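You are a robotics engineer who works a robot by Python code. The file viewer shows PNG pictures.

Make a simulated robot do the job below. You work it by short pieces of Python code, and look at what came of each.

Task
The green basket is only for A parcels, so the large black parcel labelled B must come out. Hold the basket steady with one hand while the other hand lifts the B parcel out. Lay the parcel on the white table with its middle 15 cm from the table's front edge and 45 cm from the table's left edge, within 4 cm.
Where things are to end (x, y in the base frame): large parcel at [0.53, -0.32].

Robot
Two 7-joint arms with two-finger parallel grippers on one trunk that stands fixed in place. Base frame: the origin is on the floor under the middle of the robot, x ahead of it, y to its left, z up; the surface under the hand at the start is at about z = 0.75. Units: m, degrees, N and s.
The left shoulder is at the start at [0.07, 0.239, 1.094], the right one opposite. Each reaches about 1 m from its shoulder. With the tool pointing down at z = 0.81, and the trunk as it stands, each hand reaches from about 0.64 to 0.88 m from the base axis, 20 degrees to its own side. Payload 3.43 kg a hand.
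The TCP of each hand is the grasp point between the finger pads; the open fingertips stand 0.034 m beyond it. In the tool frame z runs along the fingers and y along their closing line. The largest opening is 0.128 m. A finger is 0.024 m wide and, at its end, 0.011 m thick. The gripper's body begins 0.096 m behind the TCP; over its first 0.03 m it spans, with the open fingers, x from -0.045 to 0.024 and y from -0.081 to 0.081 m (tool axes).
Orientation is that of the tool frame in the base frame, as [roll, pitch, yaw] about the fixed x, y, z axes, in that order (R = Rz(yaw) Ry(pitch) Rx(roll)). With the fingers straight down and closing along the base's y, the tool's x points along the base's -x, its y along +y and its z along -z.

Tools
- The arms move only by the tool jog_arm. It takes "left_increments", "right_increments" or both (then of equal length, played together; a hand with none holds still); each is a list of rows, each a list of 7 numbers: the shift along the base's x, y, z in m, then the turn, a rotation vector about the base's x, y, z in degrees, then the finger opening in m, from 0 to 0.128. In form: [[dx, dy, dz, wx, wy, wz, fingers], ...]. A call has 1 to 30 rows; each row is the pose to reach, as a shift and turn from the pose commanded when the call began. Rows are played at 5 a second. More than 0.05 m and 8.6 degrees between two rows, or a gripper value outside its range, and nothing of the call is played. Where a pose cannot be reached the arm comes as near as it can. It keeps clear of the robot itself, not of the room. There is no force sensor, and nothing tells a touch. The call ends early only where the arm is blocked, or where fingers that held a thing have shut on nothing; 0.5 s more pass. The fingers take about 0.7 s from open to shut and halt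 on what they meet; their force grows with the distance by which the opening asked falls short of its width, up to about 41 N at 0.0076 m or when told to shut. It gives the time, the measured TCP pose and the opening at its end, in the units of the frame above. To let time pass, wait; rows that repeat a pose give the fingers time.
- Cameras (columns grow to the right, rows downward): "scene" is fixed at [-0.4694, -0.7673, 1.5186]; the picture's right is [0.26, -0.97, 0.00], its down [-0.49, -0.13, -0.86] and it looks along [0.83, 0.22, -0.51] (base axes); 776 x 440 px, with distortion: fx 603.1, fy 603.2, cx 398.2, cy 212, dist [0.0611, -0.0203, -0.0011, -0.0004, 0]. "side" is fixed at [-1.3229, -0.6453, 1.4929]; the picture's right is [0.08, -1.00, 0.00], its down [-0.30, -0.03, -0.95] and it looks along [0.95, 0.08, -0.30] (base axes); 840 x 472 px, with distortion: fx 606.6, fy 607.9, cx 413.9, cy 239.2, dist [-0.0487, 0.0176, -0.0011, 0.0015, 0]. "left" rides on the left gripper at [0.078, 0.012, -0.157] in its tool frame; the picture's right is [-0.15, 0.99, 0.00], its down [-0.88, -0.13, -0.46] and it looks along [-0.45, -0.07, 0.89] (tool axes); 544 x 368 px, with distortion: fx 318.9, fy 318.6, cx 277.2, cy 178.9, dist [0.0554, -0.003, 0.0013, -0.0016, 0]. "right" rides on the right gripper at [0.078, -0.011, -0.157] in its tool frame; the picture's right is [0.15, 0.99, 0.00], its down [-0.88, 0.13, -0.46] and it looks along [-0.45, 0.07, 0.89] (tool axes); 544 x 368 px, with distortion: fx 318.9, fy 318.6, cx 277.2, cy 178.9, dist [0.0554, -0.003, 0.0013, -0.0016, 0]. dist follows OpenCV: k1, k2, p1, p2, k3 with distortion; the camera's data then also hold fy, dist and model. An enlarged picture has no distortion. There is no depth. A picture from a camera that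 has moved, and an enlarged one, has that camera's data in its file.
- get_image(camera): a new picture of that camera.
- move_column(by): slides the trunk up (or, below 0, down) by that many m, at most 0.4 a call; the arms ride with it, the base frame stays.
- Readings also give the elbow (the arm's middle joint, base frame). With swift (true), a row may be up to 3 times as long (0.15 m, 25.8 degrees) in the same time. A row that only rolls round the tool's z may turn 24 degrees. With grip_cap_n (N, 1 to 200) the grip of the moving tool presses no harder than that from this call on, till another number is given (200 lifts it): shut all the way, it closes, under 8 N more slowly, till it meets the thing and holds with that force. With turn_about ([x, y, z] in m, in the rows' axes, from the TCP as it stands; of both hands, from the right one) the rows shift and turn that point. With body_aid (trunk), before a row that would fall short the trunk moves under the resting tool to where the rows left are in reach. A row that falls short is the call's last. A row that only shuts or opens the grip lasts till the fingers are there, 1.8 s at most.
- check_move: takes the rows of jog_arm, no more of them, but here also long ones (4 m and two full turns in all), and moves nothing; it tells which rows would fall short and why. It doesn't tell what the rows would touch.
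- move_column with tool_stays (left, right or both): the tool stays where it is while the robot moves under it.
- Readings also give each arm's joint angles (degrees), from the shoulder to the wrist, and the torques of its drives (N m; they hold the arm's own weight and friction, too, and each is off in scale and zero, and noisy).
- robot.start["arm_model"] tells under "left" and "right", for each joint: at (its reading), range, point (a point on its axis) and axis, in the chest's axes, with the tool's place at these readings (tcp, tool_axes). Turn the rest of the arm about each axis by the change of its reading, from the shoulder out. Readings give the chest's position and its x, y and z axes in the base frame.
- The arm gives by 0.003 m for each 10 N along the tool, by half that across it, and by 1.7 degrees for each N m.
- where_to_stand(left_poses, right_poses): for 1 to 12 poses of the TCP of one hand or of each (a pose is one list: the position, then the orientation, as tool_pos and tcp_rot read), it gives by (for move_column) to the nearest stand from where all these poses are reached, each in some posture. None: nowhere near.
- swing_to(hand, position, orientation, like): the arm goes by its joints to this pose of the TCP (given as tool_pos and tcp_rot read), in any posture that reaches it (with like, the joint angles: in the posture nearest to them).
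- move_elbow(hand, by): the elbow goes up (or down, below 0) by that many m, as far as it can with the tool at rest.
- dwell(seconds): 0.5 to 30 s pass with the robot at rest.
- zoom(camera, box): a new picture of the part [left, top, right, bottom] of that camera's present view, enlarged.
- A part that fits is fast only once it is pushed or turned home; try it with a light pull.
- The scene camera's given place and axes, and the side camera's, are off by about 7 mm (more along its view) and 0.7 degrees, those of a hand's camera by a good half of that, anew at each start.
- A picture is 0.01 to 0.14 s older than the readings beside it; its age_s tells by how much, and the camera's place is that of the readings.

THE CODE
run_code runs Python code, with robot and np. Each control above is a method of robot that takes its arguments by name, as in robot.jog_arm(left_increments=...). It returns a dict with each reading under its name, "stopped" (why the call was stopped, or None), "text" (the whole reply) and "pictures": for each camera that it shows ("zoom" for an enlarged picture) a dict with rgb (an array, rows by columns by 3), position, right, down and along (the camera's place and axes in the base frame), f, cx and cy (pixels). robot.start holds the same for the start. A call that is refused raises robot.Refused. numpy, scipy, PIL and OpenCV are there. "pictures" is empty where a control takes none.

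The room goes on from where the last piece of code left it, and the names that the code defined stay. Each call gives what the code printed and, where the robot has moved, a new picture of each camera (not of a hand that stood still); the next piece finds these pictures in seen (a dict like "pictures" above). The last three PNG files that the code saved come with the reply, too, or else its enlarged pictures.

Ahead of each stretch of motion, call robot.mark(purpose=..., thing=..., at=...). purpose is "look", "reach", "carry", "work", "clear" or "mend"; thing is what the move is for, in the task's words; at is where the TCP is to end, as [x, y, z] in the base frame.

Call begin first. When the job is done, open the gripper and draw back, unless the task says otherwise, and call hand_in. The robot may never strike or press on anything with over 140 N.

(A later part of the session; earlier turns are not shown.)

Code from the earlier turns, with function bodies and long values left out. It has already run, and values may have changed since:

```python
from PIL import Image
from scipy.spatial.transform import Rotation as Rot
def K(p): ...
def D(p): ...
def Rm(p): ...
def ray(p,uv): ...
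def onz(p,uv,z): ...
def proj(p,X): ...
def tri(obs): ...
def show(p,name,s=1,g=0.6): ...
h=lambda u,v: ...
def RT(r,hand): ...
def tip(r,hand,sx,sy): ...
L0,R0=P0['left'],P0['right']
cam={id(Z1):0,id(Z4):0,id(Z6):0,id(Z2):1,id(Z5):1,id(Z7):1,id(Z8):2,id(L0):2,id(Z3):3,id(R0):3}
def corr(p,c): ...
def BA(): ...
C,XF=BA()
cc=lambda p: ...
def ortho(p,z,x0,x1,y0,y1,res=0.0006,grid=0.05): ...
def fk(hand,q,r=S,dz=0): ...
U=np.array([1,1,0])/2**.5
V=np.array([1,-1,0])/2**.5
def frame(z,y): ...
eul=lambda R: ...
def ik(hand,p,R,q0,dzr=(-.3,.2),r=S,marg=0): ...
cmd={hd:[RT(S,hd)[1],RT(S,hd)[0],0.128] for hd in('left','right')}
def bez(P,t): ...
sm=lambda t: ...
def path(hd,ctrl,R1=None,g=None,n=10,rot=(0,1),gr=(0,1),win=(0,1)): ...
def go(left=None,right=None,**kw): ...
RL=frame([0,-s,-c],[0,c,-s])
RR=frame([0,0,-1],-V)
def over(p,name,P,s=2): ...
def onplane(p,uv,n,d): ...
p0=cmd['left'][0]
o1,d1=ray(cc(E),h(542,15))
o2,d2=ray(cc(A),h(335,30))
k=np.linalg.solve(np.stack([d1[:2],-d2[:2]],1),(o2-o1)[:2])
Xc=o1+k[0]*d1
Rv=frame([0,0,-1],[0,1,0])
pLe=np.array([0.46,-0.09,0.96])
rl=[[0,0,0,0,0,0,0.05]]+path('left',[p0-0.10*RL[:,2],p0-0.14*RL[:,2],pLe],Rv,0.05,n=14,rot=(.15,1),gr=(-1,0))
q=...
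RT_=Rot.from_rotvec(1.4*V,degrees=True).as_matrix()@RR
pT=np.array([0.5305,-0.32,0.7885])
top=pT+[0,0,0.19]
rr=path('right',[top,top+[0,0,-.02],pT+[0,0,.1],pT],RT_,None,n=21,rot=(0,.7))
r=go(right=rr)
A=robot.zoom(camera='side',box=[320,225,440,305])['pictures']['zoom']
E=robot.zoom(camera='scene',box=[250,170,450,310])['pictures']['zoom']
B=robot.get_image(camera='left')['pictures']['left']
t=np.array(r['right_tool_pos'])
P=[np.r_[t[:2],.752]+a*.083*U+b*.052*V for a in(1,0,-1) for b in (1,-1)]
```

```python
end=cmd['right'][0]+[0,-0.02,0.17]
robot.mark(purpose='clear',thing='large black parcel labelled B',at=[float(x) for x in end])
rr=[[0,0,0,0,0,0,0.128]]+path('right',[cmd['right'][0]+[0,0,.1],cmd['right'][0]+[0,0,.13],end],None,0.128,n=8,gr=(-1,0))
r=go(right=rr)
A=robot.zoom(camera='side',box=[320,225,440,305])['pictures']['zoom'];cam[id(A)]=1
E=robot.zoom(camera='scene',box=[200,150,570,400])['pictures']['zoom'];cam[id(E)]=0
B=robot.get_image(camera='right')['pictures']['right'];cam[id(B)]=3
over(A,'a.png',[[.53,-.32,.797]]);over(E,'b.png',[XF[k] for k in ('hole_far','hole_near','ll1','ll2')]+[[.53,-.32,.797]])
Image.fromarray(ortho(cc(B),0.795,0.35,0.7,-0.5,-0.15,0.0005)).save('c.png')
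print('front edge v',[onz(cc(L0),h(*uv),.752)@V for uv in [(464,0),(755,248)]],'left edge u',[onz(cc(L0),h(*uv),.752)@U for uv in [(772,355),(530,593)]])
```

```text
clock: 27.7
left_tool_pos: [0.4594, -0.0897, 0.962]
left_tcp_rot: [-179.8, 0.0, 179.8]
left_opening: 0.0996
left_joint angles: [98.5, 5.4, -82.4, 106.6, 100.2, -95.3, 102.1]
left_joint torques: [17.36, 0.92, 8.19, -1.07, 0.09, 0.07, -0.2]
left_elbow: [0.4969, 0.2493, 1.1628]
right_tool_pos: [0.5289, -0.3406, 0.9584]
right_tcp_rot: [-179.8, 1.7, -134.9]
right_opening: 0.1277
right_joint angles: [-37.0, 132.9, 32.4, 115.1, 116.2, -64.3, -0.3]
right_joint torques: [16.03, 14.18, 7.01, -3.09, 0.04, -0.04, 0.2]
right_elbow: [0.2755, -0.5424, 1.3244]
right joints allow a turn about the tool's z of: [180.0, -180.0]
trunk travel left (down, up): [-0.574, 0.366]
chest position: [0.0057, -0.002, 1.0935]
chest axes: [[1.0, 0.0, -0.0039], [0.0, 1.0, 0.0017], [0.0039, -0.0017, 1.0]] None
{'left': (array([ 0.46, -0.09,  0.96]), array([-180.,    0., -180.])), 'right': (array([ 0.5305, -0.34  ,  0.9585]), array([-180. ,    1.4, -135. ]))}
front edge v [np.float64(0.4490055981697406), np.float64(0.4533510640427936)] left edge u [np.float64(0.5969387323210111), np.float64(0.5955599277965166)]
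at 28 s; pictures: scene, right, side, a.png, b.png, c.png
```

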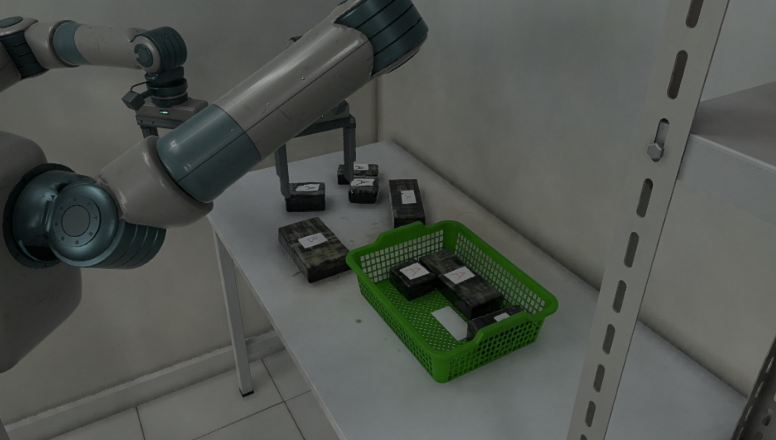

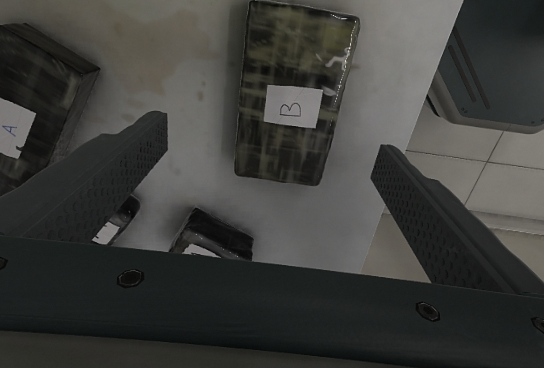

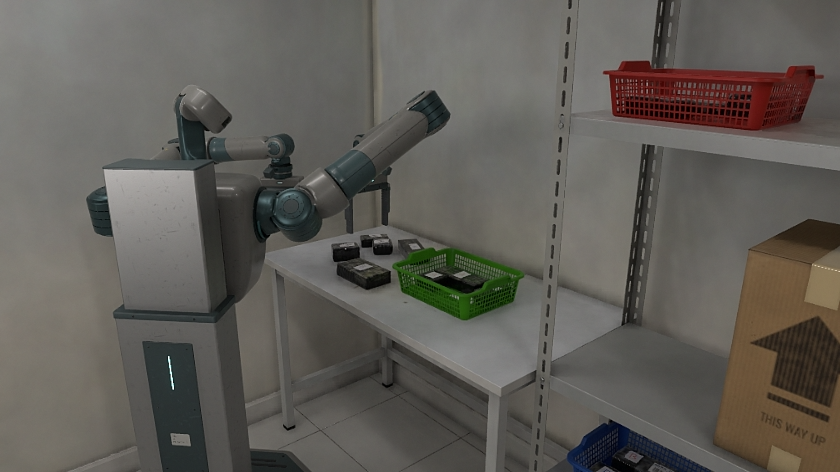

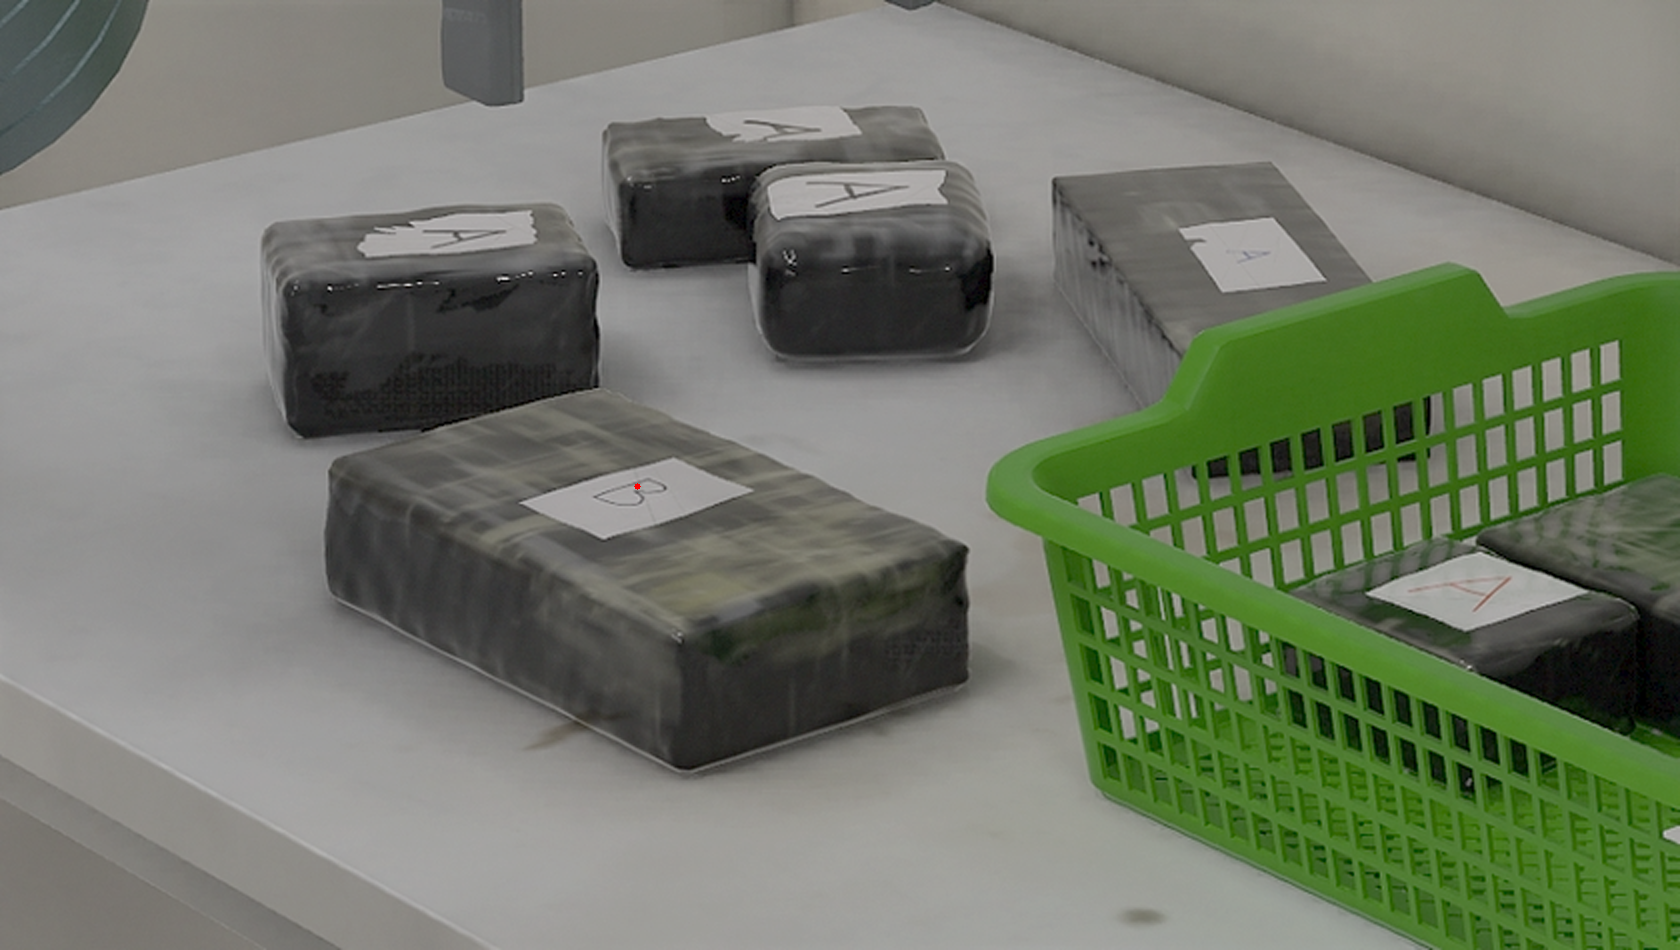

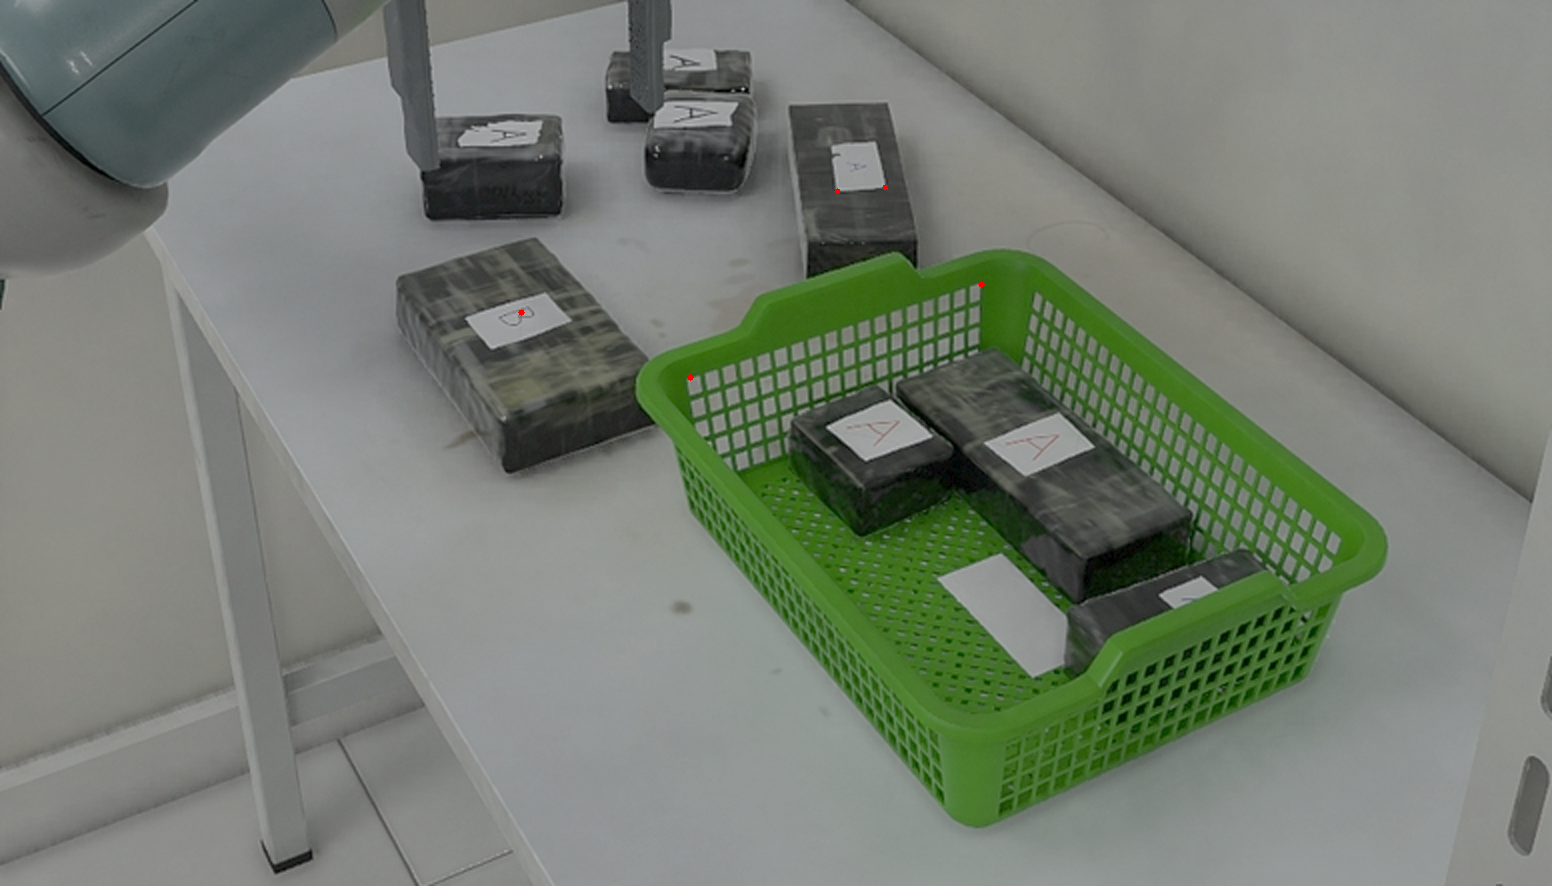

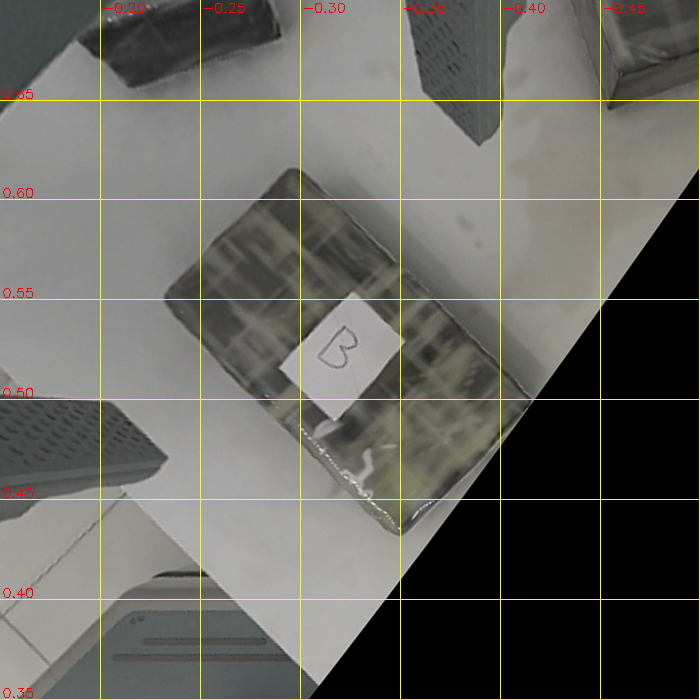

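Request:
hand_in()

```text
Handed in.
```

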